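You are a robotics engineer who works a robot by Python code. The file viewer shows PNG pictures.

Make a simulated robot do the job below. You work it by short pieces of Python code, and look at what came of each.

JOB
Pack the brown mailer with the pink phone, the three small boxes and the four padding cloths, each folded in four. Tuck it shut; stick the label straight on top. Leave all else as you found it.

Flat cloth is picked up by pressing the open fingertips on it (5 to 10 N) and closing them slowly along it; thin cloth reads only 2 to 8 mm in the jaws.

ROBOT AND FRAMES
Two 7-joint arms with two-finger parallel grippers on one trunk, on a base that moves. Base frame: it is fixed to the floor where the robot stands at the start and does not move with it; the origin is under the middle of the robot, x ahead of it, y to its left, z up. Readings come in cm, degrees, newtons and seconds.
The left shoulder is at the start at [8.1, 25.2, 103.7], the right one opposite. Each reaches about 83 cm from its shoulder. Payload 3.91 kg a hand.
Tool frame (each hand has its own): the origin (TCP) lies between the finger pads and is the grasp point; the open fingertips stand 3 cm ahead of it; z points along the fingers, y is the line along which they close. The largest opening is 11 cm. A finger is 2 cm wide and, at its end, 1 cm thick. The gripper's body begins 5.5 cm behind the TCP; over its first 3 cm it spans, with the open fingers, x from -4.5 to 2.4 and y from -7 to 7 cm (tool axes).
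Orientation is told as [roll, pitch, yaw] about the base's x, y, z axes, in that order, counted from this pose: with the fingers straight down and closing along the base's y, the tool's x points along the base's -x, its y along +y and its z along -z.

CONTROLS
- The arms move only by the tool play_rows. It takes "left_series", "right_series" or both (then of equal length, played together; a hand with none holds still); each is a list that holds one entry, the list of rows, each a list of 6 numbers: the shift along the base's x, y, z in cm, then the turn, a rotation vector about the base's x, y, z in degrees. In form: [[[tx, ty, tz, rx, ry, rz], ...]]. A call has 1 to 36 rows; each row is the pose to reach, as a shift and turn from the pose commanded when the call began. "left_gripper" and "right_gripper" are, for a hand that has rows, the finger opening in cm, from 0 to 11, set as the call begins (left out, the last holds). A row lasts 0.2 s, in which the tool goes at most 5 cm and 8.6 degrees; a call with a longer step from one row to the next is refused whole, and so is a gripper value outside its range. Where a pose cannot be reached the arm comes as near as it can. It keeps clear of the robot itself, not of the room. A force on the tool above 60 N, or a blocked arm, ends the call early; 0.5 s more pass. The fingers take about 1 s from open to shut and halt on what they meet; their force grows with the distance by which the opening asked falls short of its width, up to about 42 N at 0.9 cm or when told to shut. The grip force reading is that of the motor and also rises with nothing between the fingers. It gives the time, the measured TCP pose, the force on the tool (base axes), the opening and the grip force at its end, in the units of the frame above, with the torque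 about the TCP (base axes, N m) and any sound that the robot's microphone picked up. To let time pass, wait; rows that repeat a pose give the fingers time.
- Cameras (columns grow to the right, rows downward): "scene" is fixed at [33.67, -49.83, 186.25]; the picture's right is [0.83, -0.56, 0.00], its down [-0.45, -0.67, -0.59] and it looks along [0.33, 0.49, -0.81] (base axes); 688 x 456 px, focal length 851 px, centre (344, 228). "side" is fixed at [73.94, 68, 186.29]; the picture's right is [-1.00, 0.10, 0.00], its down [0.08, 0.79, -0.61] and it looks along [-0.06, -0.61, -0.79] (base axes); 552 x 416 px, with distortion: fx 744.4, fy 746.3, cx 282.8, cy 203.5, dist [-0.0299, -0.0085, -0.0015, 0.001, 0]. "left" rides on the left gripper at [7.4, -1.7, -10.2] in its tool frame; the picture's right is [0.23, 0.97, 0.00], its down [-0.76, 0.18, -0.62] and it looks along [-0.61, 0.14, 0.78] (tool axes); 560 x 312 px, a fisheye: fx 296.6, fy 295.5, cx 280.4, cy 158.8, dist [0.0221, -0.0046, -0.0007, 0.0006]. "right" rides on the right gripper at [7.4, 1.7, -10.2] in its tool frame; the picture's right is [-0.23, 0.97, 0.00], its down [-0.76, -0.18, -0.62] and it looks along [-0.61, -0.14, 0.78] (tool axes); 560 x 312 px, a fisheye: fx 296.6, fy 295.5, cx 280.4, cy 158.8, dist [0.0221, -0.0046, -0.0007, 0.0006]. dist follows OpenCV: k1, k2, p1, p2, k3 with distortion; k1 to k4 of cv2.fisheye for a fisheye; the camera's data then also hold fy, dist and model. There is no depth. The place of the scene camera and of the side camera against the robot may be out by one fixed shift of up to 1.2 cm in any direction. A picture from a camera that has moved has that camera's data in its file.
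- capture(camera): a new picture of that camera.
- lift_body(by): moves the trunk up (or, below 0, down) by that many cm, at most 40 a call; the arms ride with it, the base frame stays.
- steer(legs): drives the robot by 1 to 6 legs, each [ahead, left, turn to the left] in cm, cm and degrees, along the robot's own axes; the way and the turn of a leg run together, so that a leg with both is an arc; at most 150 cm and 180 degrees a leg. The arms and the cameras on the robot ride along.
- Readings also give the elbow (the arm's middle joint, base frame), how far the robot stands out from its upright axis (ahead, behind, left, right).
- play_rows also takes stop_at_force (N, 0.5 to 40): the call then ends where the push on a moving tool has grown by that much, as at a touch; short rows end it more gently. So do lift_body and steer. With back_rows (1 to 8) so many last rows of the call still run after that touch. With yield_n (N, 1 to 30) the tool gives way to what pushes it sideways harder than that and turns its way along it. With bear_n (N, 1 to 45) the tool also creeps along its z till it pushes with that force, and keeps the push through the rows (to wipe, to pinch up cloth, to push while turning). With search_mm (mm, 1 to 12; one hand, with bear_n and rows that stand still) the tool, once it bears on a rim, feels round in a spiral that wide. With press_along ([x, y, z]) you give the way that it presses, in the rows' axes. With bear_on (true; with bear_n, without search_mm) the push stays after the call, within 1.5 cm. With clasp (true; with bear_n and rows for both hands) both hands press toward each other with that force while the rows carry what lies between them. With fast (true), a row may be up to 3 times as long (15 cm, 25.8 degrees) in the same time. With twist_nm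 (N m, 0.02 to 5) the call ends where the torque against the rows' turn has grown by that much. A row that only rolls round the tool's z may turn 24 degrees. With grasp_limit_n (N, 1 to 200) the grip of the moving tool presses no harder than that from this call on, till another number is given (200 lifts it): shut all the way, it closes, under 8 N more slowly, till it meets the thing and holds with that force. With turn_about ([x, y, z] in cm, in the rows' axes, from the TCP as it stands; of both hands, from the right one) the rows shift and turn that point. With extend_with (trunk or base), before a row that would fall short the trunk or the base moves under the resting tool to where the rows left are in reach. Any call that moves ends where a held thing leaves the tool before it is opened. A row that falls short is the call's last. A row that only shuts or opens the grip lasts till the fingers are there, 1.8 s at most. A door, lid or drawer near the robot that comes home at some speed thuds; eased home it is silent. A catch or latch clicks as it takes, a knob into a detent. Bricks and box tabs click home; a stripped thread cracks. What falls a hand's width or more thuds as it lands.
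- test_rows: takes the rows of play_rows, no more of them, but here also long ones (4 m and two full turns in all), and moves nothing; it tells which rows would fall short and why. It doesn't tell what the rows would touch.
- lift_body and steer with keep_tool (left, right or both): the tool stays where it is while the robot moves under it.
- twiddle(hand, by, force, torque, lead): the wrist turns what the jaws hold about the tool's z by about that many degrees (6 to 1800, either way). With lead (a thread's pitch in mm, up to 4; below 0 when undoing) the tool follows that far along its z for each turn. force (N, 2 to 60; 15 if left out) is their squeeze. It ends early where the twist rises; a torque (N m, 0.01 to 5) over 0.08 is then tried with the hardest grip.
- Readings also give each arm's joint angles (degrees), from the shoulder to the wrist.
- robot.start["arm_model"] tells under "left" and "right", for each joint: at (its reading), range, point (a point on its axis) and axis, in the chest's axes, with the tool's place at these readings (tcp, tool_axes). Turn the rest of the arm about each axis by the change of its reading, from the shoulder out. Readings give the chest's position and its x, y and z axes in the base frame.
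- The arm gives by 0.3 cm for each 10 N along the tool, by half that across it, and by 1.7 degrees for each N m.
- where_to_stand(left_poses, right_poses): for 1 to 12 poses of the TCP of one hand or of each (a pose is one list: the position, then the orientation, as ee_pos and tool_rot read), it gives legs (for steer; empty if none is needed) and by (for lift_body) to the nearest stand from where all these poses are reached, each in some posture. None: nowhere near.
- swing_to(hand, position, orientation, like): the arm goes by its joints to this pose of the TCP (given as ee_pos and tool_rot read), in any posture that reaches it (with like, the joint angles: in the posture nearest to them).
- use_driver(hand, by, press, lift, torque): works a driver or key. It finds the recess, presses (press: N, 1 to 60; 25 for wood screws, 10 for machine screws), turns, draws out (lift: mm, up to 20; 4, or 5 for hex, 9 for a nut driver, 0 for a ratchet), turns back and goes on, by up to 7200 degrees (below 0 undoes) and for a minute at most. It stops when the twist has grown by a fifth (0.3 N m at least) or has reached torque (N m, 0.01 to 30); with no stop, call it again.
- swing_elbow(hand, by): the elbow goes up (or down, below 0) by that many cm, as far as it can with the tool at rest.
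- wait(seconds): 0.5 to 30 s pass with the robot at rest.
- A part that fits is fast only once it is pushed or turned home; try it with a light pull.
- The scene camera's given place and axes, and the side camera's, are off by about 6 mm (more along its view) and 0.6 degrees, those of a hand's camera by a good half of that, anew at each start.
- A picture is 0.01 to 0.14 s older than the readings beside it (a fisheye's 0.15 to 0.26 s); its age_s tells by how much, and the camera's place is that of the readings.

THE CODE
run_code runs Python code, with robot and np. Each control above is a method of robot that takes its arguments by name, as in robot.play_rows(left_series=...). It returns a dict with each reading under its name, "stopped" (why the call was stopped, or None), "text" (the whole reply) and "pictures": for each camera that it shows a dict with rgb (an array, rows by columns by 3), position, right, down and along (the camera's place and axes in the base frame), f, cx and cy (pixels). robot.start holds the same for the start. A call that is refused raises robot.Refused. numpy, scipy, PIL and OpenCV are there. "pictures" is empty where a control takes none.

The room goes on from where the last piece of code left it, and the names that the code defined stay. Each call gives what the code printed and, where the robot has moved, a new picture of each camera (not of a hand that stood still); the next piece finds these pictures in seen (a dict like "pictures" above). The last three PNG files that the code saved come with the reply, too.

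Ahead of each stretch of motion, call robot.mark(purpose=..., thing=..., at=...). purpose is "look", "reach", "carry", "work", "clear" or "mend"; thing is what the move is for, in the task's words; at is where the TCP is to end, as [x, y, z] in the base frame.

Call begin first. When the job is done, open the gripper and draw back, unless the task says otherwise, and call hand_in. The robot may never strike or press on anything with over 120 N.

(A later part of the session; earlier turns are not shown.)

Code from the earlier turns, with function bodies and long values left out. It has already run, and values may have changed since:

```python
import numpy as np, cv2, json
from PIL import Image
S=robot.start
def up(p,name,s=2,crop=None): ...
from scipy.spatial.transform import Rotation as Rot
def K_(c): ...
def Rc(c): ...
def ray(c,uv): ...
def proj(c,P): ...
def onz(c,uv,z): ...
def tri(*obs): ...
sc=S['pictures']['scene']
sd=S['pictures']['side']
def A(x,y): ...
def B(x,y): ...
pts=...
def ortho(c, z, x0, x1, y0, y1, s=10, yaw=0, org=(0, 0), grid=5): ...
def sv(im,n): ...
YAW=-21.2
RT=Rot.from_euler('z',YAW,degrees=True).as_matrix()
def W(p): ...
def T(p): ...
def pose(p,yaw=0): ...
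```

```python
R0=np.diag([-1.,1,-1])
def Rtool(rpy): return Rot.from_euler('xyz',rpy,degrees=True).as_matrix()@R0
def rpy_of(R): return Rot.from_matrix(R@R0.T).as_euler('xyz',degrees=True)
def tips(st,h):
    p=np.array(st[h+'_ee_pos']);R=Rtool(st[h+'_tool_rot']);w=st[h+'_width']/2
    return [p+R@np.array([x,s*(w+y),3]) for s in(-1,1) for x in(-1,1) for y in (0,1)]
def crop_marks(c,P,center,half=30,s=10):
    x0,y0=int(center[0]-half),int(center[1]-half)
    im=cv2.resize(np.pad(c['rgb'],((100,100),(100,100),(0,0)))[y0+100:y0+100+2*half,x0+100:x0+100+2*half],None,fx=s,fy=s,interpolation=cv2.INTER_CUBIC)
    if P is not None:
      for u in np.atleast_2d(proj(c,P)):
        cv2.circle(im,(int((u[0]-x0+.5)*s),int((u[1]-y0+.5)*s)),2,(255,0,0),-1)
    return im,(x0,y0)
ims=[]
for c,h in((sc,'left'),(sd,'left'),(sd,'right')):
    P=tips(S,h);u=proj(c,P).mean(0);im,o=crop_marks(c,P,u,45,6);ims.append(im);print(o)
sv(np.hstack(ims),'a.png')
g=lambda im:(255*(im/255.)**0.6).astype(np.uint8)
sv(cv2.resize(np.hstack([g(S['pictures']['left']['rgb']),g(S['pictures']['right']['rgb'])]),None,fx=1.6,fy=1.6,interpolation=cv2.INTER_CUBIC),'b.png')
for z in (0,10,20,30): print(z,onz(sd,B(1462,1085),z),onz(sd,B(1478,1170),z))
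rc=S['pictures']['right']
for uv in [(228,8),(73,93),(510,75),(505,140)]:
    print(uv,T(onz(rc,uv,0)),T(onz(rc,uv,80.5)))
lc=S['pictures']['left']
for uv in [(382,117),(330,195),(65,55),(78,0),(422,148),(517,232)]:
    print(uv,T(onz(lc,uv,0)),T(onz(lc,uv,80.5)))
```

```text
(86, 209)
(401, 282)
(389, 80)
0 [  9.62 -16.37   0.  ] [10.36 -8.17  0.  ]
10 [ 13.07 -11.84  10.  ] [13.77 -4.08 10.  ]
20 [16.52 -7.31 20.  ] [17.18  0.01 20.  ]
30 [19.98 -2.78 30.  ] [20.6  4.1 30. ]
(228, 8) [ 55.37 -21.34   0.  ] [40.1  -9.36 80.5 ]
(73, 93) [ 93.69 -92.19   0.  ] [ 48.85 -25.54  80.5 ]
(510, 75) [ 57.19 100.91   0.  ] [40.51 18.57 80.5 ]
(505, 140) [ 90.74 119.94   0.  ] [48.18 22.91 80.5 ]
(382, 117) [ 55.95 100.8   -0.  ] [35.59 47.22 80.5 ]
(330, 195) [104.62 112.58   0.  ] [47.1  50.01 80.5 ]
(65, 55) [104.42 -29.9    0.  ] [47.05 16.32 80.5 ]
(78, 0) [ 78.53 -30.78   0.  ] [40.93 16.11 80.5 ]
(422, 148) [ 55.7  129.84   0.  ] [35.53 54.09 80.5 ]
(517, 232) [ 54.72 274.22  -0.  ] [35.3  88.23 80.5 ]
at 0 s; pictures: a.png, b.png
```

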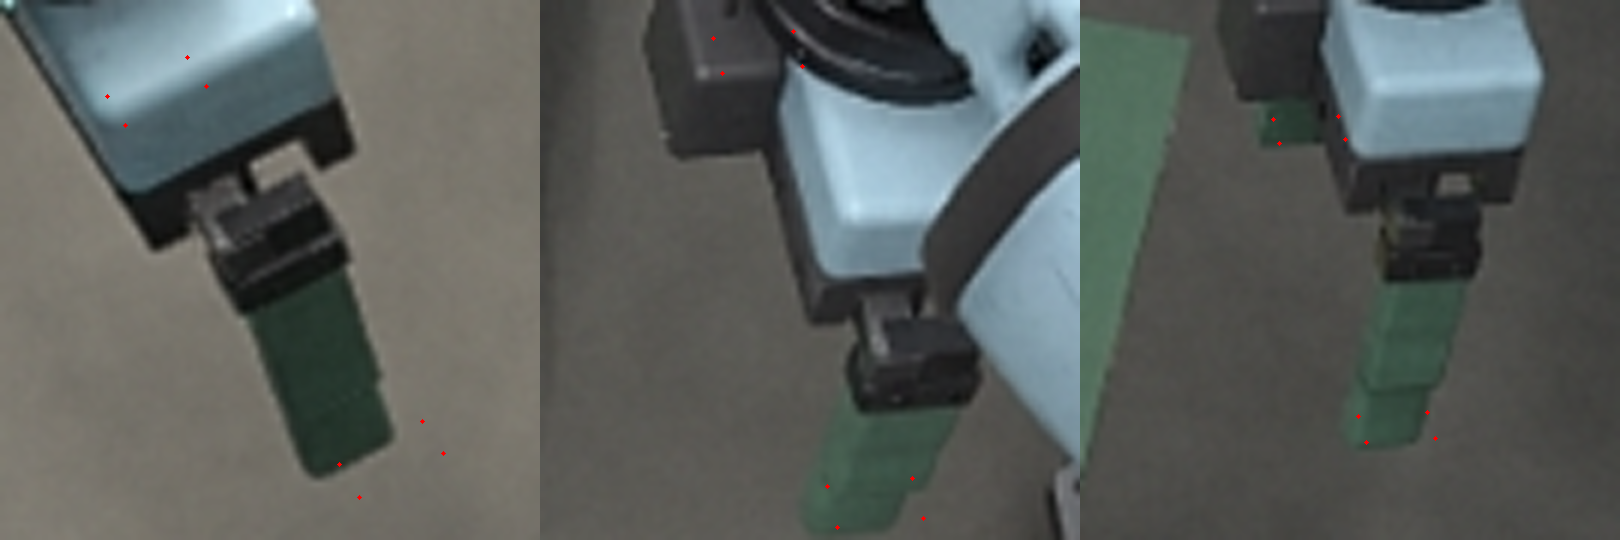

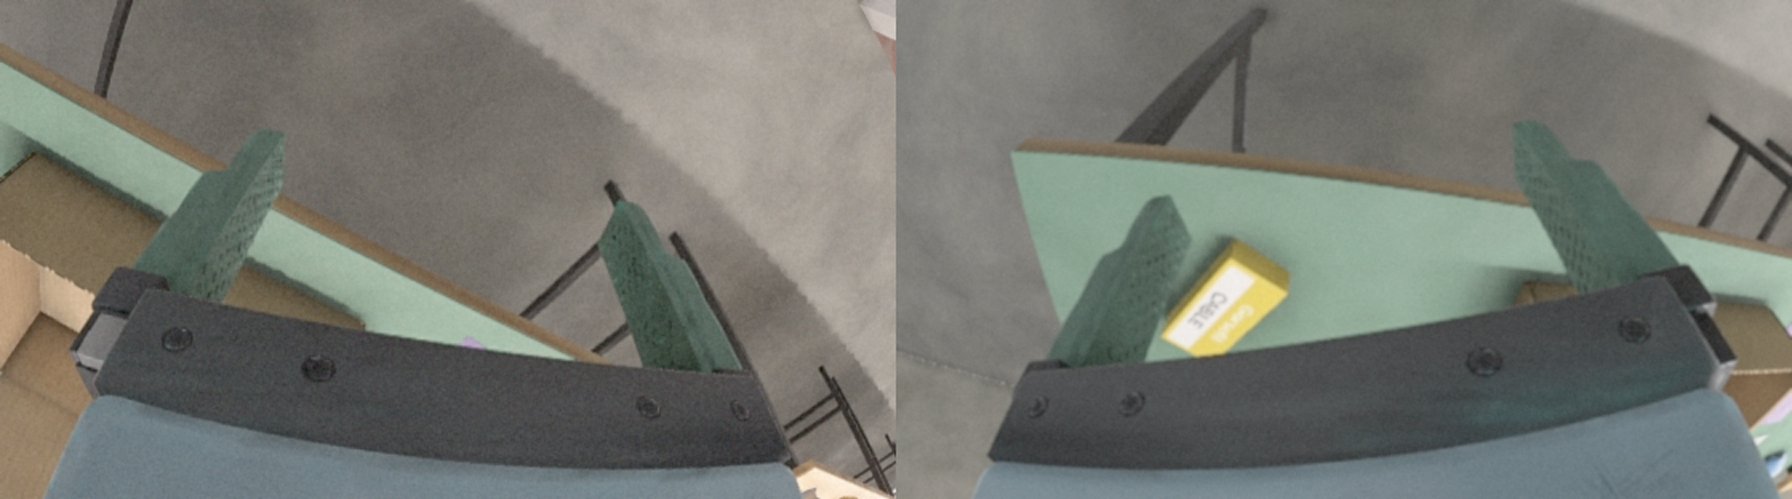

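```python
from scipy.optimize import least_squares
AM=S['arm_model']
def rv(a,ang):
    a=np.array(a,float);a/=np.linalg.norm(a);K=np.array([[0,-a[2],a[1]],[a[2],0,-a[0]],[-a[1],a[0],0]])
    return np.eye(3)+np.sin(ang)*K+(1-np.cos(ang))*K@K
def fk(h,q,ch):
    m=AM[h];R=np.eye(3);t=np.zeros(3);P=[]
    for i in range(7):
        p=np.array(m['point'][i]);P.append(R@p+t)
        Ri=rv(m['axis'][i],np.radians(q[i]-m['at'][i]));t=R@(p-Ri@p)+t;R=R@Ri
    P.append(R@np.array(m['tcp'])+t);Rt=R@np.array(m['tool_axes']).T
    cp,cR=ch
    return np.array(P)@cR.T+cp,cR@Rt
def chest(st): return np.array(st['chest position']),np.array(st['chest axes']).T
for h in('left','right'):
    P,R=fk(h,S[h+'_joint angles'],chest(S));print(P,rpy_of(R))
def chest_at(u,v,hd=0,base=None):
    cp,cR=base if base else (np.array([6.62,0,104.83]),chest(S)[1])
    Rz=Rot.from_euler('z',hd,degrees=True).as_matrix()
    return Rz@cp+[u,v,0],Rz@cR     # in table frame
def ik(h,p,R,ch,q0,w=0.002,elz=None):
    lo,hi=np.array(AM[h]['range']).T
    def f(q):
        P,Rt=fk(h,q,ch);e=[P[-1]-p,30*Rot.from_matrix(Rt@R.T).as_rotvec(),w*(q-q0)]
        if elz is not None: e.append([0.02*(P[3][2]-elz)])
        return np.concatenate(e)
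    r=least_squares(f,np.clip(q0,lo+1e-3,hi-1e-3),bounds=(lo,hi));return r.x,np.linalg.norm(f(r.x)[:6])
for z in(100,110,120,130,140): print(z,onz(sc,(36,345),z),onz(sc,(0,250),z),onz(sc,(0,412),z))
qR=np.array(S['right_joint angles']);qL=np.array(S['left_joint angles'])
for st in [(22,15),(26,15),(30,15),(26,25)]:
  ch=chest_at(*st);print('stand',st)
  for nm,p,rpy in [('phone+',[76.5,-9.5,83.7],[0,0,90]),('phone-',[76.5,-9.5,83.7],[0,0,-90]),('yellow',[60,-10,84],[0,0,-34]),('blue',[89.5,17,84],[0,0,38]),('red',[108,9,84],[0,-30,0]),('red45',[108,9,84],[0,-45,0]),('box',[65,32,84],[0,0,0]),('boxup',[65,32,97],[0,0,0]),('box2',[65,16,84],[0,0,0])]:
    q,e=ik('right',np.array(p),Rtool(rpy),ch,qR);P,_=fk('right',q,ch);print(nm,round(e,2),q.round(0),P[3],P[5])
```

```text
[[  8.08  18.21 103.72]
 [  8.08  25.21 103.72]
 [ 14.81  32.43 105.23]
 [ 32.58  47.2  109.45]
 [ 38.63  39.15 111.5 ]
 [ 45.72  19.71 114.38]
 [ 45.74  19.69 108.88]
 [ 45.8   19.66  95.37]] [-0.17 -0.21  0.08]
[[  8.08 -18.19 103.72]
 [  8.08 -25.19 103.72]
 [ 14.38 -32.93 104.23]
 [ 31.23 -49.14 106.35]
 [ 35.48 -40.2  109.1 ]
 [ 38.42 -19.97 113.4 ]
 [ 38.46 -19.99 107.91]
 [ 38.55 -20.03  94.4 ]] [-0.17 -0.35 -0.39]
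100 [ 30.41   8.43 100.  ] [ 31.73  23.43 100.  ] [ 24.07   2.84 100.  ]
110 [ 30.79   1.68 110.  ] [ 31.95  14.93 110.  ] [ 25.18  -3.27 110.  ]
120 [ 31.17  -5.08 120.  ] [ 32.18   6.44 120.  ] [ 26.29  -9.37 120.  ]
130 [ 31.54 -11.83 130.  ] [ 32.4   -2.05 130.  ] [ 27.41 -15.48 130.  ]
140 [ 31.92 -18.59 140.  ] [ 32.63 -10.55 140.  ] [ 28.52 -21.59 140.  ]
stand (22, 15)
phone+ 12.57 [ 161.   28. -147.  122. -100.   45. -172.] [ 55.86 -24.46 119.82] [65.78 -4.71 98.28]
phone- 0.0 [118.  46. -84.  99. -94.  93. -37.] [ 55.47 -32.05 101.44] [ 76.49  -9.49 102.7 ]
yellow 0.0 [116.  63. -83. 136. -92.  93. -73.] [ 48.05 -38.43 101.74] [ 59.99 -10.   103.  ]
blue 2.37 [ 124.   -7.  -92.   37.  -90.   87. -172.] [ 62.89  -2.89 103.54] [ 86.94  16.44 103.  ]
red 5.9 [ 120.  -10.  -85.   11. -109.   54. -155.] [ 62.42  -1.24 101.74] [92.09  7.05 99.91]
red45 2.86 [ 118.  -11.  -95.   11. -110.   41. -147.] [ 62.17  -0.78 100.37] [91.6   7.96 97.26]
box 0.0 [122. -15. -89.  74. -92.  91. -91.] [ 61.64   1.32 102.8 ] [ 64.99  32.   103.  ]
boxup 0.0 [136. -16. -81.  70. -81.  99. -93.] [ 60.64   1.9  110.71] [ 64.99  32.   116.  ]
box2 0.0 [120.  13. -87. 106. -93.  93. -88.] [ 63.32 -14.79 101.63] [ 64.99  16.   103.  ]
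stand (26, 15)
phone+ 10.92 [ 163.   30. -147.  127.  -99.   46. -172.] [ 58.96 -25.39 120.36] [67.34 -4.9  98.85]
phone- 0.0 [117.  50. -83. 109. -94.  93. -32.] [ 57.69 -33.93 101.31] [ 76.49  -9.49 102.7 ]
yellow 0.0 [116.  66. -83. 144. -92.  92. -68.] [ 50.52 -39.35 101.83] [ 59.99 -10.   103.  ]
blue 0.0 [ 123.   -5.  -89.   44.  -91.   90. -169.] [ 67.17  -4.31 103.14] [ 89.5  17.  103. ]
red 2.49 [ 121.  -11.  -91.   11. -103.   57. -154.] [ 66.27  -0.69 101.9 ] [ 95.8    8.13 100.22]
red45 0.01 [ 120.   -4. -101.   28. -114.   46. -133.] [ 67.15  -4.68 101.23] [94.55  9.   97.43]
box 0.0 [122. -15. -89.  82. -92.  91. -83.] [ 65.7    1.14 102.65] [ 64.99  32.   103.  ]
boxup 0.0 [136. -15. -81.  78. -79.  98. -85.] [ 64.71   1.54 111.  ] [ 64.99  32.   116.  ]
box2 0.0 [119.  13. -87. 113. -93.  93. -80.] [ 67.31 -14.74 101.37] [ 64.99  16.   103.  ]
stand (30, 15)
phone+ 9.28 [ 164.   32. -147.  133.  -98.   48. -172.] [ 62.03 -26.4  120.77] [68.86 -5.18 99.42]
phone- 0.0 [116.  54. -83. 118. -93.  93. -27.] [ 59.96 -35.51 101.27] [ 76.49  -9.49 102.7 ]
yellow 3.27 [ 140.   65. -110.  144.  -87.   82.  -68.] [ 54.68 -39.07 107.45] [ 63.86  -9.96 102.88]
blue 0.0 [ 122.    2.  -89.   62.  -92.   90. -158.] [ 71.63  -8.17 102.9 ] [ 89.5  17.  103. ]
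red 0.01 [ 122.   -3.  -95.   31. -105.   61. -141.] [ 71.35  -5.57 102.49] [ 98.49   9.   100.46]
red45 0.0 [ 121.    7.  -99.   54. -126.   54. -117.] [ 71.64 -11.18 101.92] [94.56  9.   97.43]
box 0.0 [121. -15. -89.  89. -92.  91. -76.] [ 69.57   1.48 102.52] [ 64.99  32.   103.  ]
boxup 0.0 [137. -16. -80.  85. -78.  97. -78.] [ 68.55   1.68 111.43] [ 64.99  32.   116.  ]
box2 0.0 [119.  12. -87. 120. -93.  94. -72.] [ 71.36 -14.14 101.11] [ 64.99  16.   103.  ]
stand (26, 25)
phone+ 14.98 [ 160.   43. -147.  130. -108.   56. -172.] [ 56.3  -21.64 116.86] [66.45  0.33 97.7 ]
phone- 0.0 [117.  63. -83. 106. -93.  92. -47.] [ 52.12 -28.4  101.95] [ 76.49  -9.49 102.7 ]
yellow 0.0 [117.  86. -85. 140. -91.  89. -92.] [ 39.63 -33.18 103.38] [ 59.99 -10.   103.  ]
blue 0.0 [ 122.   13.  -88.   63.  -92.   91. -168.] [ 67.4   -4.55 102.83] [ 89.5  17.  103. ]
red 0.59 [ 121.   -3.  -92.   11.  -97.   57. -164.] [ 67.33   4.45 102.  ] [ 97.83   8.9  100.4 ]
red45 0.0 [ 120.   13.  -97.   46. -119.   47. -133.] [ 67.29  -4.89 101.44] [94.56  9.   97.44]
box 0.0 [120.   3. -88. 103. -93.  93. -80.] [ 67.61   1.27 101.8 ] [ 64.99  32.   103.  ]
boxup 0.0 [135.   2. -80.  99. -77.  99. -81.] [ 66.91   1.66 110.68] [ 64.99  32.   116.  ]
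box2 0.0 [118.  31. -85. 125. -93.  94. -86.] [ 64.22 -14.79 100.98] [ 64.99  16.   103.  ]
at 0 s; pictures: none, as the robot has not moved
```

```python
def avg(cam,n=4):
    L=[robot.capture(camera=cam)['pictures'][cam] for i in range(n)]
    c=dict(L[0]);c['rgb']=np.mean([l['rgb'] for l in L],0).round().astype(np.uint8);return c
sd0=avg('side',6);sc0=avg('scene',6)
up(g(sd0['rgb']),'a.png',4,(330,150,552,416))
r=robot.test_rows(right_series=[[[35,0,-5,0,0,0]]]);print(r['text'])
r=robot.test_rows(right_series=[[[20,0,35,0,0,0]]]);print(r['text'])
r=robot.test_rows(right_series=[[[-15,0,-10,0,0,0],[-20,15,-10,0,0,0],[-25,15,-10,0,0,0],[-30,15,-10,0,0,0]]]);print(r['text'])
```

```text
right hand would fall short: row 1 (row 1: the arm is stretched; short by 1.5 cm and 0.0 degrees; no clear posture reaches the last pose from here; it does with the base 10.0 cm ahead and 0.0 to the left; it does with the tool turned by [21.0, -21.0, 0.0] degrees about the base axes; with extend_with the robot looks for a place from which the rows are in reach)
right hand would fall short: row 1 (row 1: joint 1, 6 at its end (1 is at the shoulder); short by 8.4 cm and 0.0 degrees; the last pose is in reach with the trunk moved by 10.0 cm; with extend_with the robot looks for a place from which the rows are in reach)
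right hand would fall short: row 1, 2, 3, 4 (row 1: joint 4 at its end (1 is at the shoulder); short by 10.9 cm and 0.0 degrees; no clear posture reaches the last pose from here; it does with the base -10.0 cm ahead and 0.0 to the left and the trunk moved by 15.0; with extend_with the robot looks for a place from which the rows are in reach)
at 0 s; pictures: scene, side, a.png
```

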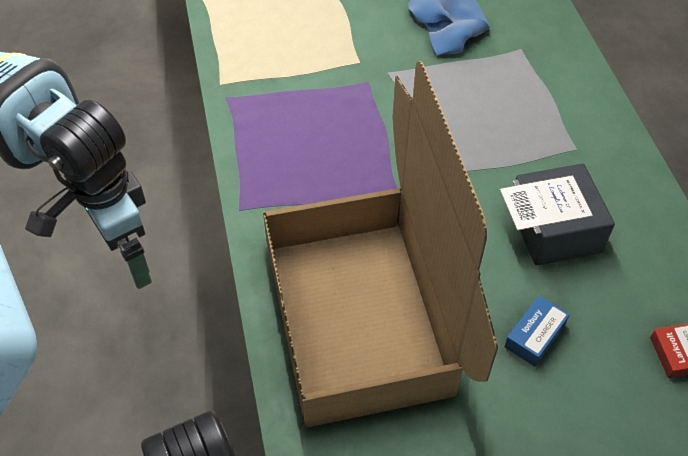

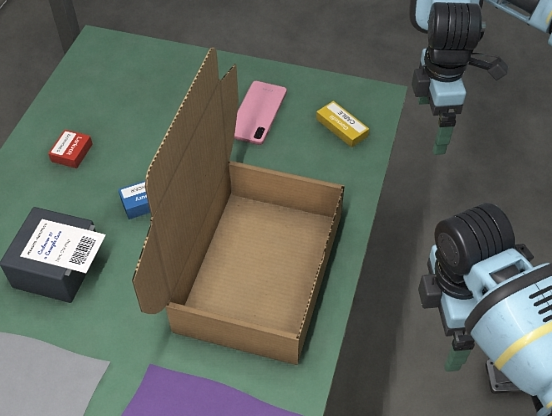

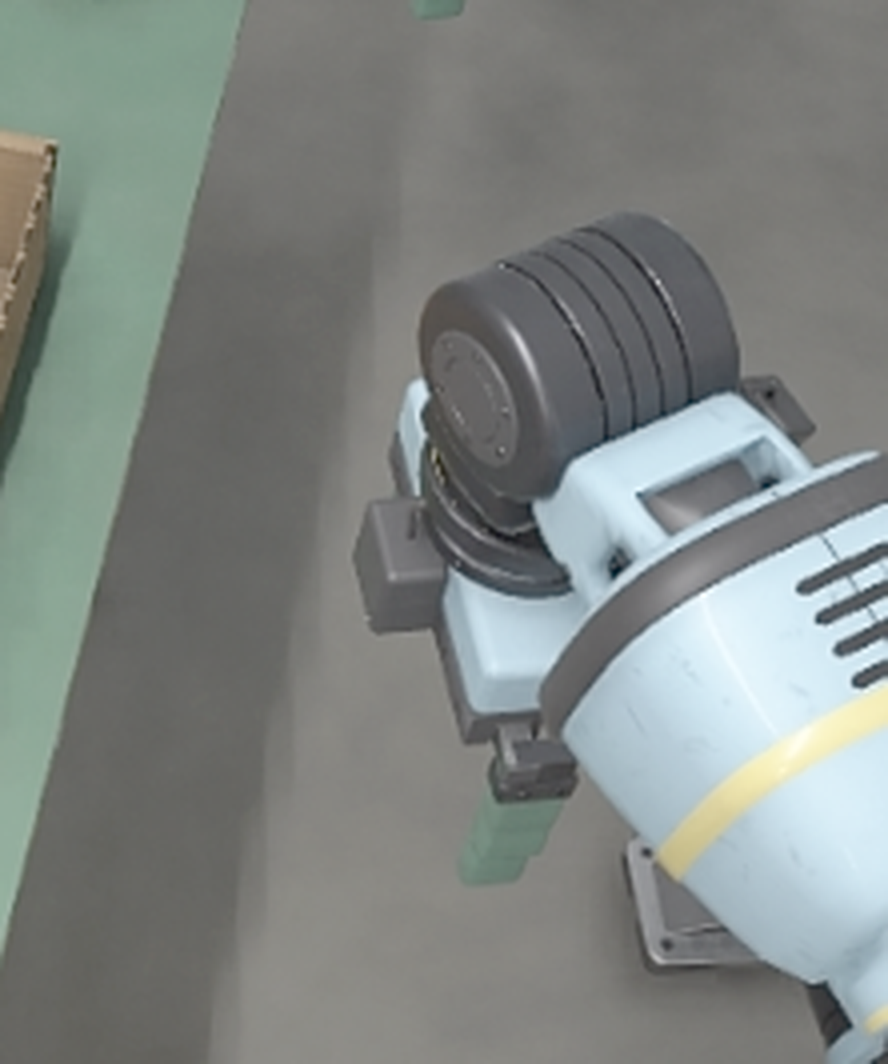

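```python
def adj(c,x):
    d=dict(c);R=Rot.from_rotvec(np.radians(x[3:6])).as_matrix()
    d['position']=np.array(c['position'])+x[:3]
    M=Rc(c)
    d['right'],d['down'],d['along']=R@M[0],R@M[1],R@M[2];return d
PAIR=[(A(*a),B(*b)) for k,(a,b) in pts.items() if k not in('inBL floor','purple BR','grey FR','red FLtop','blue c','lid top L','lid top R')]
def tipc(st,h,s): return np.array(st[h+'_ee_pos'])+Rtool(st[h+'_tool_rot'])@np.array([0,s*(st[h+'_width']/2+.85),3])
KNOWN=[('scene',tipc(S,'left',-1),(86+352/6-.5,209+460/6-.5)),('side',tipc(S,'left',1),(401+308/6-.5,282+531/6-.5)),('side',tipc(S,'right',1),(389+302/6-.5,80+445/6-.5))]
def ba():
    P0=np.array([tri((sc,a),(sd,b))[0] for a,b in PAIR])
    def f(x):
        C={'scene':adj(sc,x[:6]),'side':adj(sd,x[6:12])};P=x[12:].reshape(-1,3)
        e=[x[:3]/.7,x[3:6]/.4,x[6:9]/.7,x[9:12]/.4,((proj(C['scene'],P)-[a for a,b in PAIR])/.7).ravel(),((proj(C['side'],P)-[b for a,b in PAIR])/.7).ravel()]
        for n,p,uv in KNOWN: e.append((proj(C[n],p)-uv)/1.8)
        return np.concatenate(e)
    r=least_squares(f,np.r_[np.zeros(12),P0.ravel()]);print(r.x[:12],r.cost);return r.x
X=ba();CAL={'scene':X[:6],'side':X[6:12]}
def cal(c,n): return adj(c,CAL[n])
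print(T(X[12:].reshape(-1,3)))
SC,SD=cal(sc0,'scene'),cal(sd0,'side')
print('box bottom FR',T(onz(SC,A(762,1066),80.5)),'BR',T(onz(SC,A(1143,985),80.5)),'FL',T(onz(SD,B(893,1088),80.5)),'BL',T(onz(SD,B(519,996),80.5)))
sv(np.hstack([ortho(SD,83.2,52,116,-22,26,16,yaw=YAW),ortho(SC,83.2,52,116,0,48,16,yaw=YAW)]),'a.png')
```

```text
[ 0.37 -0.44  0.11 -0.14 -0.08 -0.17 -0.5  -0.16 -0.14 -0.06  0.11  0.02] 4.166343356676984
[[ 55.29  40.05  88.7 ]
 [ 55.29  10.36  88.97]
 [ 75.54  39.76  89.07]
 [ 75.46  10.57  88.96]
 [ 90.34  37.55  87.87]
 [ 90.45  29.81  87.8 ]
 [101.87  29.9   87.85]
 [101.77  37.55  87.9 ]
 [ 75.77  46.33 105.43]
 [ 75.66   4.09 105.57]
 [ 75.7   38.75 108.56]
 [ 75.57  11.52 108.83]
 [104.35  27.85  87.62]
 [104.46  39.53  87.46]]
box bottom FR [55.08 10.39 80.5 ] BR [76.03 10.4  80.5 ] FL [55.36 39.79 80.5 ] BL [75.8  40.04 80.5 ]
at 0 s; pictures: a.png
```

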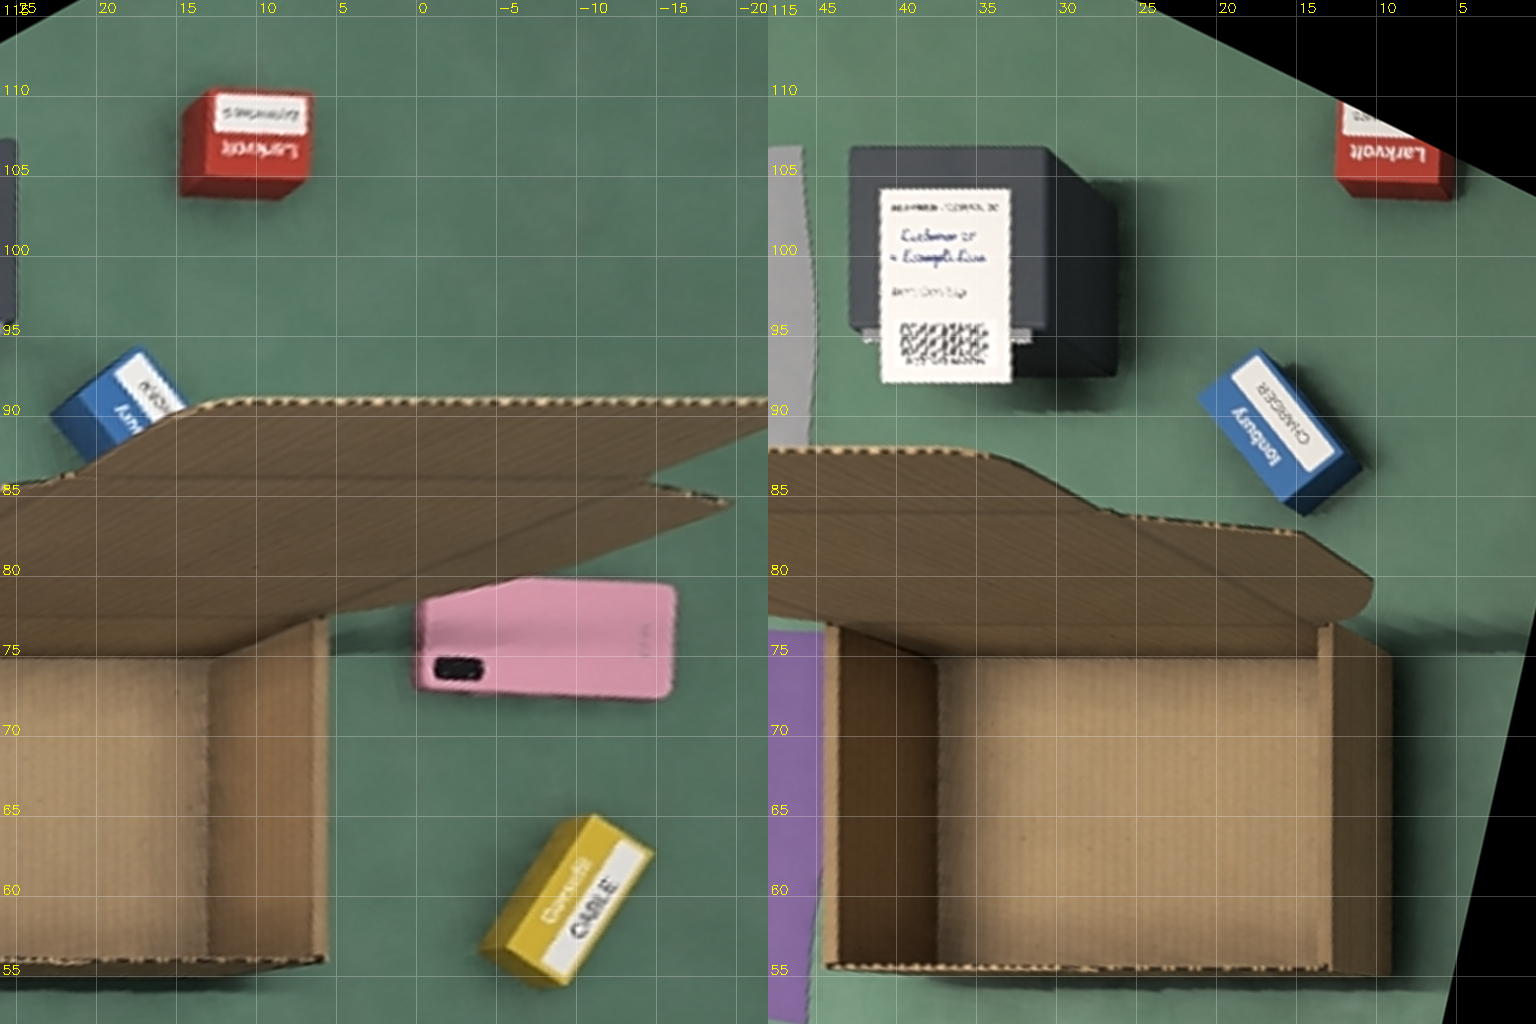

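```python
from scipy.interpolate import PchipInterpolator
ST=dict(S);PIC={}
def upd(r,q=False):
    global ST
    ST={**ST,**{k:v for k,v in r.items() if k not in('pictures',)}}
    PIC.update(r.get('pictures') or {})
    if not q: show(r)
    return r
def cur(h): return T(ST[h+'_ee_pos']),RT.T@Rtool(ST[h+'_tool_rot'])
def show(r=None):
    if r is not None:
        print('t',r.get('t'),'stopped:',r.get('stopped'))
        for l in r['text'].split('\n'):
            if not any(l.startswith(k) for k in('t:','left_','right_','trunk travel','robot x','stands out','chest ')): print('  >',l)
    for h in('left','right'):
        p,R=cur(h);print(h[0],p,rpy_of(R).round(1),'F',T(ST[h+'_ft_force']).round(1),'w',ST[h+'_width'],'g',ST[h+'_grip_force'],'el',T(ST[h+'_elbow']).round(0),'q',np.round(ST[h+'_joint angles']).astype(int))
def base():
    x,y,hd=ST['robot x, y, heading'];return T([x,y,0])[:2],hd-YAW
def chT():
    cp,cR=chest(ST);return T(cp),RT.T@cR
def O(yaw=0,lean=0,dirn=0):
    # fingers down, turned by yaw; then the wrist leaned by `lean` degrees toward table direction dirn
    a=np.radians(dirn);return rv([-np.sin(a),np.cos(a),0],np.radians(lean))@Rtool([0,0,yaw])
def plan(paths,v=4.0,w=7.5,ease=True,start=None,nmin=1):
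    hs=list(paths);D={}
    for h in hs:
        p0,Rs=(start or {}).get(h) or cur(h);P=[p0];V=[np.zeros(3)];Rl=Rs
        for wp in paths[h]:
            p,R=wp;Rl=Rl if R is None else R
            P.append(np.array(p,float));V.append(np.degrees(Rot.from_matrix(Rl@Rs.T).as_rotvec()))
        D[h]=np.c_[np.array(P),np.array(V)]
    met=lambda d:np.maximum(np.linalg.norm(d[:,:3],axis=1)/v,np.linalg.norm(d[:,3:],axis=1)/w)
    k=np.r_[0,np.cumsum(np.max([met(np.diff(D[h],axis=0)) for h in hs],0)+1e-3)]
    s=np.linspace(0,k[-1],600);F={h:PchipInterpolator(k,D[h]) for h in hs}
    m=np.r_[0,np.cumsum(np.max([met(np.diff(F[h](s),axis=0)) for h in hs],0)+1e-9)]
    n=max(nmin,int(np.ceil(m[-1]+(1.5 if ease else 0))))
    wt=np.ones(n)
    if ease and n>=4: wt[0]=wt[-1]=.45;wt[1]=wt[-2]=.8
    si=np.interp(np.cumsum(wt)/wt.sum()*m[-1],m,s)
    out={}
    for h in hs:
        Rs=((start or {}).get(h) or cur(h))[1]
        out[h]=[(x[:3],Rot.from_rotvec(np.radians(x[3:])).as_matrix()@Rs) for x in F[h](si)]
    return out
def rows_of(poses,p0,Rs): return [[float(a) for a in np.r_[W(p-p0),W(np.degrees(Rot.from_matrix(R@Rs.T).as_rotvec()))]] for p,R in poses]
def test(pl):
    kw={h+'_series':[rows_of(pl[h][-36:] if len(pl[h])<=36 else [pl[h][int(i)] for i in np.linspace(0,len(pl[h])-1,36)],*cur(h))] for h in pl}
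    t=robot.test_rows(**kw)['text'];print(len(list(pl.values())[0]),'rows:',t);return t
def play(pl,grip=None,q=False,**kw):
    n=len(list(pl.values())[0]);parts=int(np.ceil(n/36));cut=np.linspace(0,n,parts+1).round().astype(int)
    for i in range(parts):
        a={h+'_series':[rows_of(pl[h][cut[i]:cut[i+1]],*cur(h))] for h in pl}
        if grip: a.update({h+'_gripper':float(x) for h,x in grip.items()})
        r=upd(robot.play_rows(**a,**kw),q=True)
        if r['stopped']: break
    if not q or r['stopped']: show(r)
    return r
def go(h,*wps,grip=None,v=4.0,w=7.5,ease=True,q=False,**kw):
    return play(plan({h:list(wps)},v,w,ease),None if grip is None else {h:grip},q=q,**kw)
def raw(rows,grip=None,q=False,**kw):
    a={h+'_series':[[[float(x) for x in np.r_[W(r[:3]),W(r[3:6]) if len(r)>3 else np.zeros(3)]] for r in rows[h]]] for h in rows}
    if grip: a.update({h+'_gripper':float(x) for h,x in grip.items()})
    r=upd(robot.play_rows(**a,**kw),q=True)
    if not q or (r['stopped'] and 'stop_at_force' not in kw): show(r)
    return r
def mark(purpose,thing,at): robot.mark(purpose=purpose,thing=thing,at=[float(x) for x in W(at)])
def drive(u,v,hd=None,**kw):
    b,h0=base();hd=h0 if hd is None else hd;th=np.radians(hd-h0)
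    d=rv([0,0,1],-np.radians(h0))@np.array([u-b[0],v-b[1],0])
    if abs(th)>1e-4: d=rv([0,0,1],-th/2)@d*(th/2)/np.sin(th/2)
    r=upd(robot.steer(legs=[[float(d[0]),float(d[1]),float(hd-h0)]],**kw));print('base',base(),ST['stands out']);return r
mark('reach','pink phone',[60.2,5.3,94.4])
r=drive(17,10)
pl=plan({'right':[([69,-6,94],O(-40)),([76.8,-10,89.5],O(-92.2))]});test(pl)
```

```text
t 1.9 stopped: None
l [52.95 44.77 95.38] [-0.2 -0.2 21.4] F [ 0.1 -0.1 -0.1] w 11.0 g 0.0 el [ 31.  66. 109.] q [ 136   46  -86  115  -77   98 -110]
r [60.55  5.13 94.38] [-0.2 -0.3 21. ] F [ 0.1  0.5 -0.1] w 11.0 g 0.0 el [ 64. -25. 106.] q [128  51 -75 131 -76 102 -98]
base (array([17.55, 10.  ]), 21.3) [51.0, 32.0, 54.0, 56.0]
17 rows: every row is in reach
at 2 s; pictures: scene, right, left, side
```

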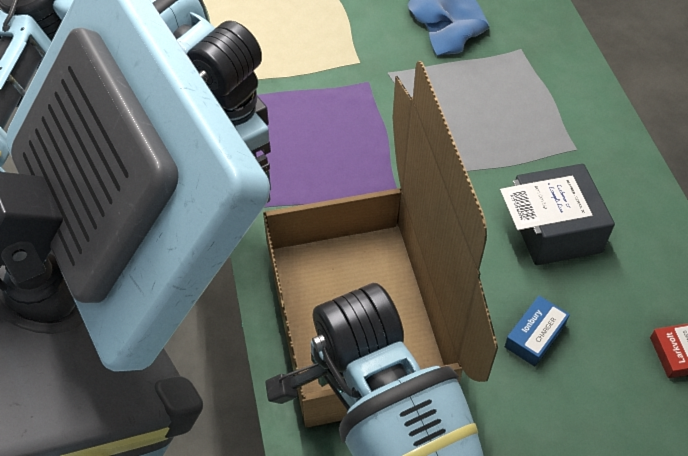

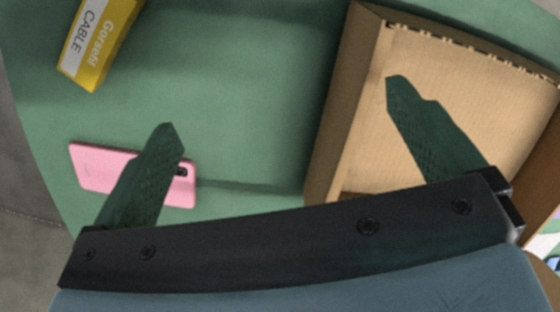

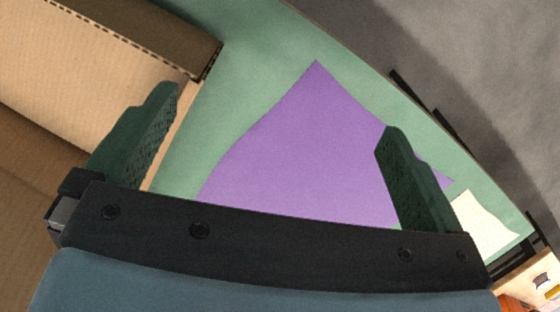

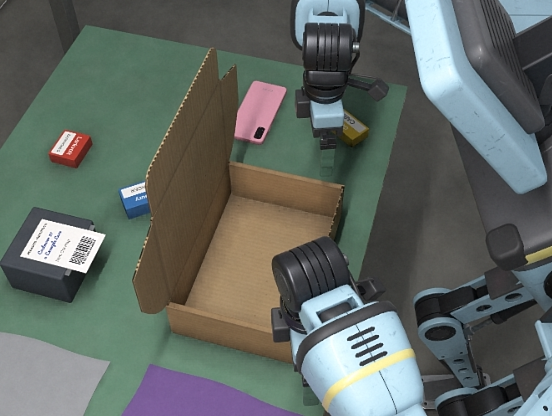

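```python
rc=seen['right'];lc=seen['left']
print('phone',T(onz(rc,[(68,142),(80,187),(195,209),(196,160)],81.3)))
print('yellow',T(onz(rc,[(57,67),(90,93)],82.7)))
print('boxFR top',T(onz(rc,(384,20),88.9)),'FL top',T(onz(lc,(200,82),88.9)),'purple c',T(onz(lc,[(316,59),(456,181)],80.6)),T(onz(SC,A(598,526),80.6)),T(onz(SC,A(565,243),80.6)))
LOG=[(dict(ST),dict(seen))]
mark('reach','pink phone',[76.8,-10,83.7])
r=play(pl)
```

```text
phone [[ 72.18 -17.64  81.3 ]
 [ 79.51 -18.41  81.3 ]
 [ 80.47  -2.57  81.3 ]
 [ 72.68  -1.99  81.3 ]]
yellow [[ 62.35 -15.09  82.7 ]
 [ 64.94 -11.76  82.7 ]]
boxFR top [55.2   9.88 88.9 ] FL top [55.33 40.48 88.9 ] purple c [[52.05 47.94 80.6 ]
 [53.16 72.5  80.6 ]] [52.04 47.65 80.6 ] [53.53 72.6  80.6 ]
t 5.9 stopped: None
  > right joints allow a turn about the tool's z of: [200.0, -140.0]
l [52.96 44.77 95.4 ] [-0.2 -0.3 21.4] F [ 0.  -0.1 -0.2] w 11.0 g 0.1 el [ 31.  66. 110.] q [ 136   46  -86  115  -77   98 -110]
r [76.88 -9.98 89.47] [ -0.1  -0.1 -92.1] F [-0.1  0.2  0.2] w 11.0 g 0.2 el [ 58. -34. 104.] q [122  70 -81 106 -88  98 -30]
at 6 s; pictures: scene, right, side
```

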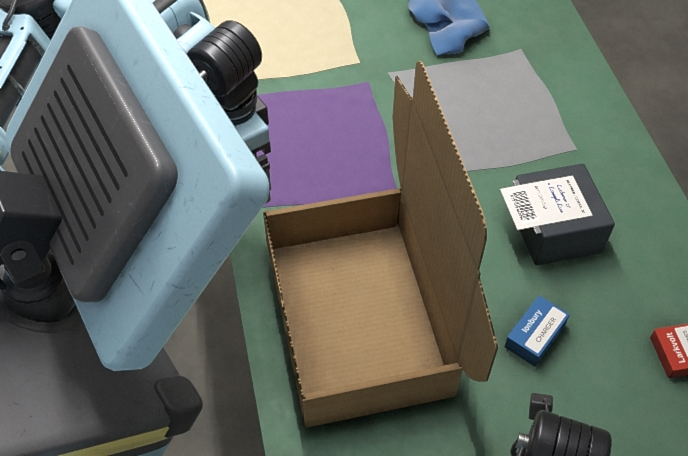

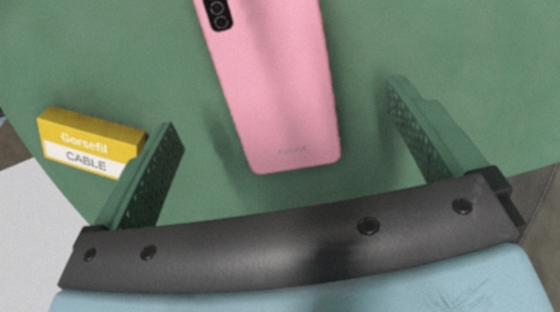

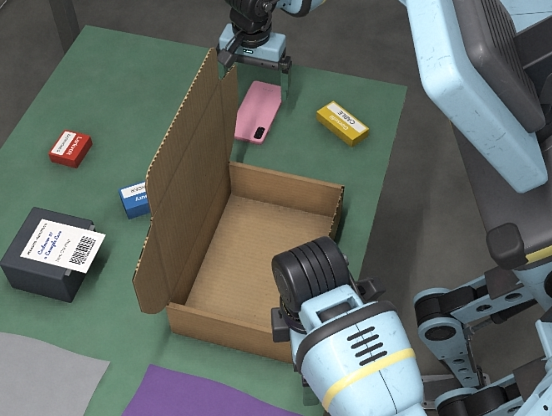

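```python
LOG.append((dict(ST),dict(seen)))
rc=seen['right']
E=T(onz(rc,[(193,2),(248,165),(319,2),(341,152),(295,170)],81.3));print(E)
print('yellow',T(onz(rc,[(37,117),(45,157),(118,180),(142,146)],82.7)))
uc=(E[0,0]+E[1,0]+E[2,0]+E[3,0])/4;print(uc)
go('right',([uc,-10,84.8],O(-92.2)),grip=9.5,q=True)
r=raw({'right':[[0,0,-.4*i] for i in range(1,8)]},stop_at_force=3)
```

```text
[[ 73.14  -3.65  81.3 ]
 [ 72.35 -16.62  81.3 ]
 [ 80.33  -5.83  81.3 ]
 [ 79.75 -17.26  81.3 ]
 [ 75.85 -18.11  81.3 ]]
yellow [[ 57.27  -6.17  82.7 ]
 [ 54.78  -9.83  82.7 ]
 [ 61.28 -14.22  82.7 ]
 [ 65.62 -11.7   82.7 ]]
76.39158376410114
t 8.4 stopped: stopped in row 6 (right hand): the force on the tool changed by as much as was asked; the commanded pose now lies on the row's line, as far along as the tool got
  > right joints allow a turn about the tool's z of: [200.0, -140.0]
  > stopped in row 6 (right hand): the force on the tool changed by as much as was asked; the commanded pose now lies on the row's line, as far along as the tool got
l [52.95 44.77 95.4 ] [-0.2 -0.3 21.4] F [-0.2 -0.1 -0.3] w 11.0 g 0.0 el [ 31.  66. 110.] q [ 136   46  -86  115  -77   98 -110]
r [76.39 -9.98 83.28] [  0.   -0.2 -92. ] F [ 0.4 -0.1  0.7] w 9.49 g 0.4 el [ 58. -34. 102.] q [115  71 -83 108 -93  90 -30]
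at 8 s; pictures: scene, right, side
```

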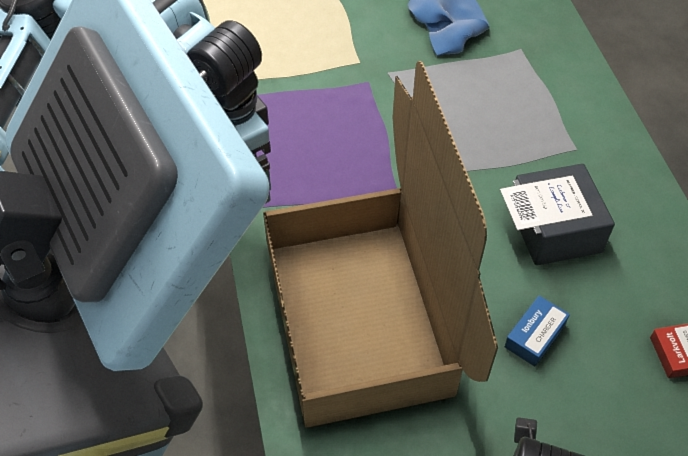

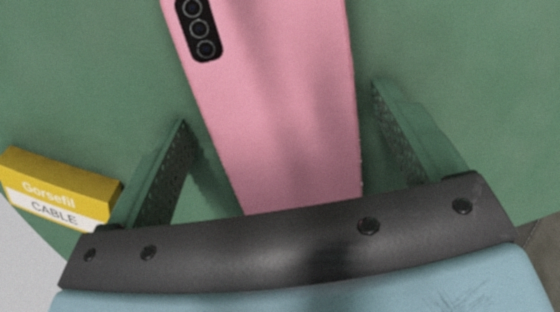

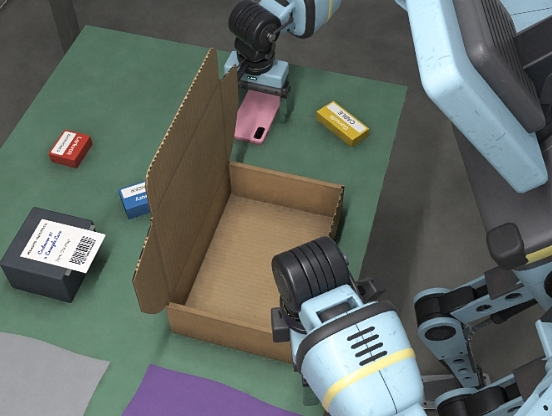

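```python
ZT=80.3
r=raw({'right':[[0,0,.12]]*2},grip={'right':0},grasp_limit_n=18)
if ST['right_width']>6.5:
    p,_=cur('right');pL,RL=cur('left')
    mark('carry','pink phone',[65.5,32.2,84])
    pl=plan({'right':[(p+[-.5,0,6],O(-92)),([67,-4,94],O(-70)),([64.5,14,95],O(-25)),([65.3,31,94.5],O(0)),([65.4,32.2,91.5],O(0))],
             'left':[(pL+[0,1,0],RL),(pL+[-2,9,0],O(30)),([49,61,96],O(40)),([48,63,96],O(45)),([48,63,96],O(45))]})
    if 'every row' in test(pl): play(pl)
```

```text
t 9.3 stopped: None
  > right joints allow a turn about the tool's z of: [200.0, -140.0]
l [52.97 44.78 95.4 ] [-0.2 -0.3 21.4] F [-0.2 -0.1 -0.2] w 11.0 g 0.1 el [ 31.  66. 110.] q [ 136   46  -86  115  -77   98 -110]
r [ 76.31 -10.05  83.42] [  0.1   0.2 -92.4] F [0.1 0.  0.1] w 7.88 g 0.1 el [ 57. -35. 102.] q [115  72 -82 109 -93  90 -30]
18 rows: every row is in reach
t 13.4 stopped: None
  > left joints allow a turn about the tool's z of: [50.0, -290.0]
  > right joints allow a turn about the tool's z of: [260.0, -80.0]
l [48.02 63.01 95.96] [ 0.   0.  44.8] F [ 0.2 -0.2 -0.2] w 11.0 g 0.0 el [ 19.  69. 108.] q [ 137   68  -87  106  -81  103 -117]
r [65.4  32.23 91.45] [ 0.2 -0.1  0.2] F [ 0.2  0.2 -1.3] w 7.46 g 16.0 el [ 65.   2. 106.] q [127   5 -84  78 -88  97 -85]
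at 13 s; pictures: scene, right, left, side
```

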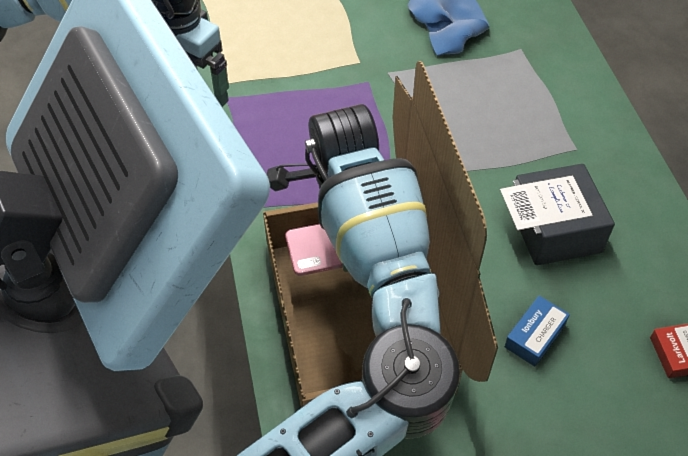

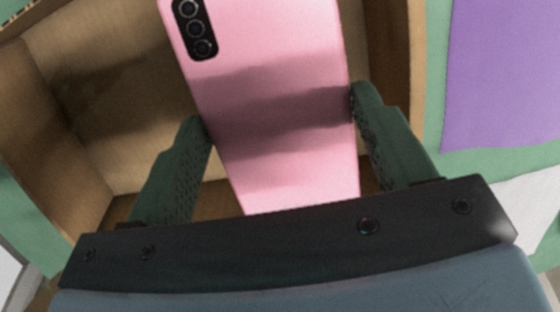

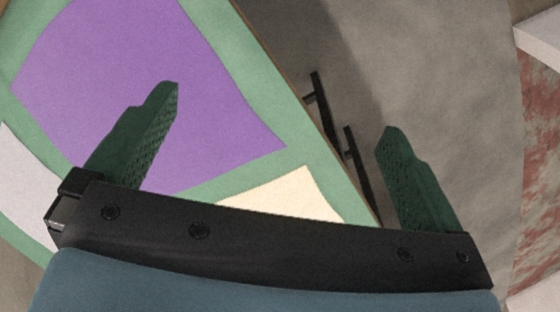

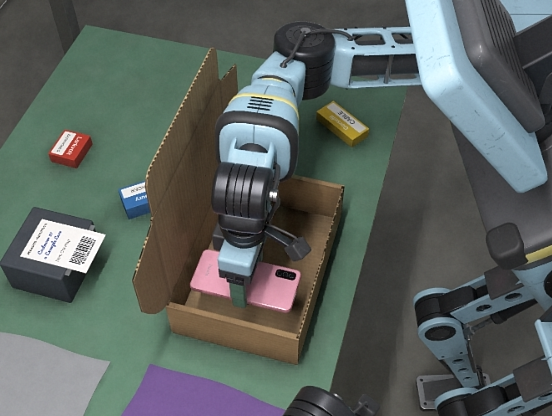

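```python
LOG.append((dict(ST),dict(seen)))
print(T(onz(cal(seen['side'],'side'),[(190,286),(291,310),(300,272),(204,250)],89.1)))
def settle(h,dz,f=3,step=.4):
    n=int(np.ceil(dz/step));r=raw({h:[[0,0,-dz*i/n] for i in range(1,n+1)]},stop_at_force=f,q=True)
    print('touch' if r['stopped'] else 'NO touch',cur(h)[0],T(ST[h+'_ft_force']));return r
def grip(h,w,**kw):
    r=raw({h:[[0,0,0]]},grip={h:w},q=True,**kw);print('grip',ST[h+'_width'],ST[h+'_grip_force']);return r
go('right',([65.4,32.2,85.2],O(0)),v=3,q=True)
r=settle('right',2.4)
if r['stopped'] and cur('right')[0][2]<84.4:
    mark('clear','pink phone',[65.4,32.2,94])
    grip('right',8.6)
    mark('reach','yellow small box',[60,-10.6,84])
    pl=plan({'right':[([65.4,32.2,91],O(0)),([64.5,26,95],O(-3)),([62,2,95],O(-22)),([60,-10.6,89],O(-33.7))]})
    if 'every row' in test(pl): play(pl)
```

```text
[[73.42 36.07 89.1 ]
 [57.52 35.93 89.1 ]
 [57.93 29.1  89.1 ]
 [73.55 29.23 89.1 ]]
touch [65.46 32.19 83.94] [ 0.13 -0.06 -1.5 ]
grip 8.58 0.0
15 rows: every row is in reach
t 20.1 stopped: None
  > right joints allow a turn about the tool's z of: [240.0, -100.0]
l [48.   63.   95.97] [ 0.   0.  44.8] F [ 0.2 -0.2 -0.2] w 11.0 g 0.1 el [ 19.  69. 108.] q [ 137   68  -87  106  -81  103 -117]
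r [ 60.04 -10.71  88.94] [  0.3   0.1 -33.7] F [0.1 0.1 0.3] w 8.58 g 0.1 el [ 50. -40. 104.] q [118  87 -74 143 -82  96 -69]
at 20 s; pictures: scene, right, side
```

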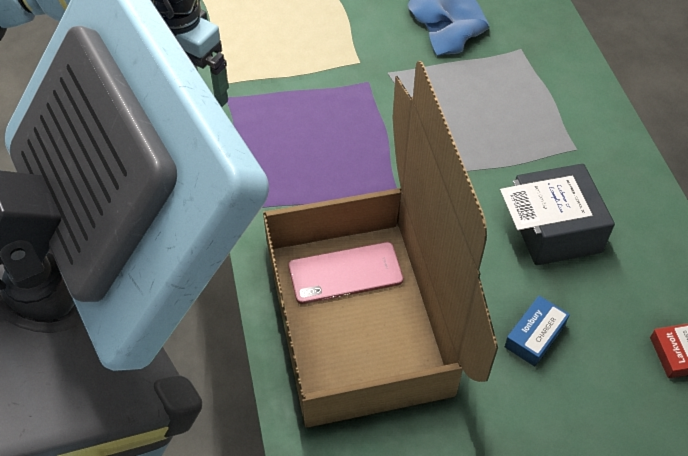

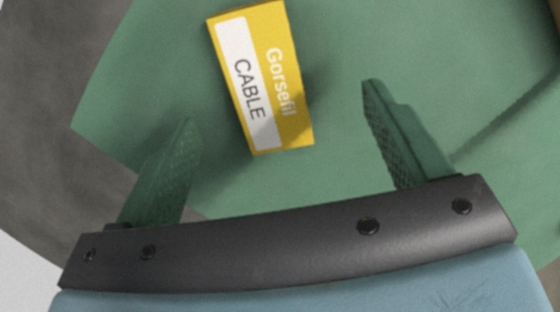

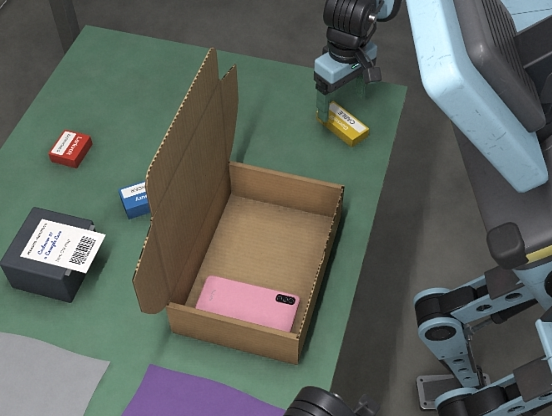

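```python
LOG.append((dict(ST),dict(seen)))
E=T(onz(seen['right'],[(207,19),(254,155),(314,143),(283,-1)],82.6));print(E,E.mean(0))
d=E[1]-E[0]+E[2]-E[3];ya=np.degrees(np.arctan2(d[1],d[0]));print(ya)
c=E.mean(0)
go('right',([c[0],c[1],83.9],O(ya)),grip=7,v=3,q=True)
grip('right',0,grasp_limit_n=7);show()
if 3.8<ST['right_width']<5:
    p,_=cur('right')
    mark('carry','yellow small box',[65.3,16,84.4])
    pl=plan({'right':[(p+[.3,0,6],O(ya)),([62,-2,94],O(-22)),([65,14,94],O(-2)),([65.3,16,90],O(0)),([65.3,16,85.4],O(0))]})
    if 'every row' in test(pl):
        play(pl,q=True);r=settle('right',2,f=2.5);show()
```

```text
[[ 54.08 -10.26  82.6 ]
 [ 62.11 -15.67  82.6 ]
 [ 64.42 -12.12  82.6 ]
 [ 56.44  -6.72  82.6 ]] [ 59.26 -11.19  82.6 ]
-34.017958217002764
grip 4.39 8.1
l [48.01 63.01 95.96] [ 0.   0.  44.8] F [ 0.1 -0.1 -0.2] w 11.0 g 0.1 el [ 19.  69. 108.] q [ 137   68  -87  106  -81  103 -117]
r [ 59.66 -11.04  84.85] [ -0.1  -0.1 -34. ] F [ 0.3 -0.1  0.4] w 4.39 g 8.1 el [ 50. -40. 104.] q [112  88 -78 144 -90  90 -69]
12 rows: every row is in reach
touch [65.32 16.03 85.17] [ 0.2  -0.24  0.4 ]
l [48.01 63.   95.96] [ 0.   0.  44.8] F [ 0.2 -0.2 -0.1] w 11.0 g 0.0 el [ 19.  69. 108.] q [ 137   68  -87  106  -81  103 -117]
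r [65.32 16.03 85.17] [-0.4  0.  -0.2] F [ 0.2 -0.2  0.4] w 4.39 g 7.8 el [ 67. -15. 102.] q [119  33 -84 111 -92  95 -81]
at 28 s; pictures: scene, right, side
```

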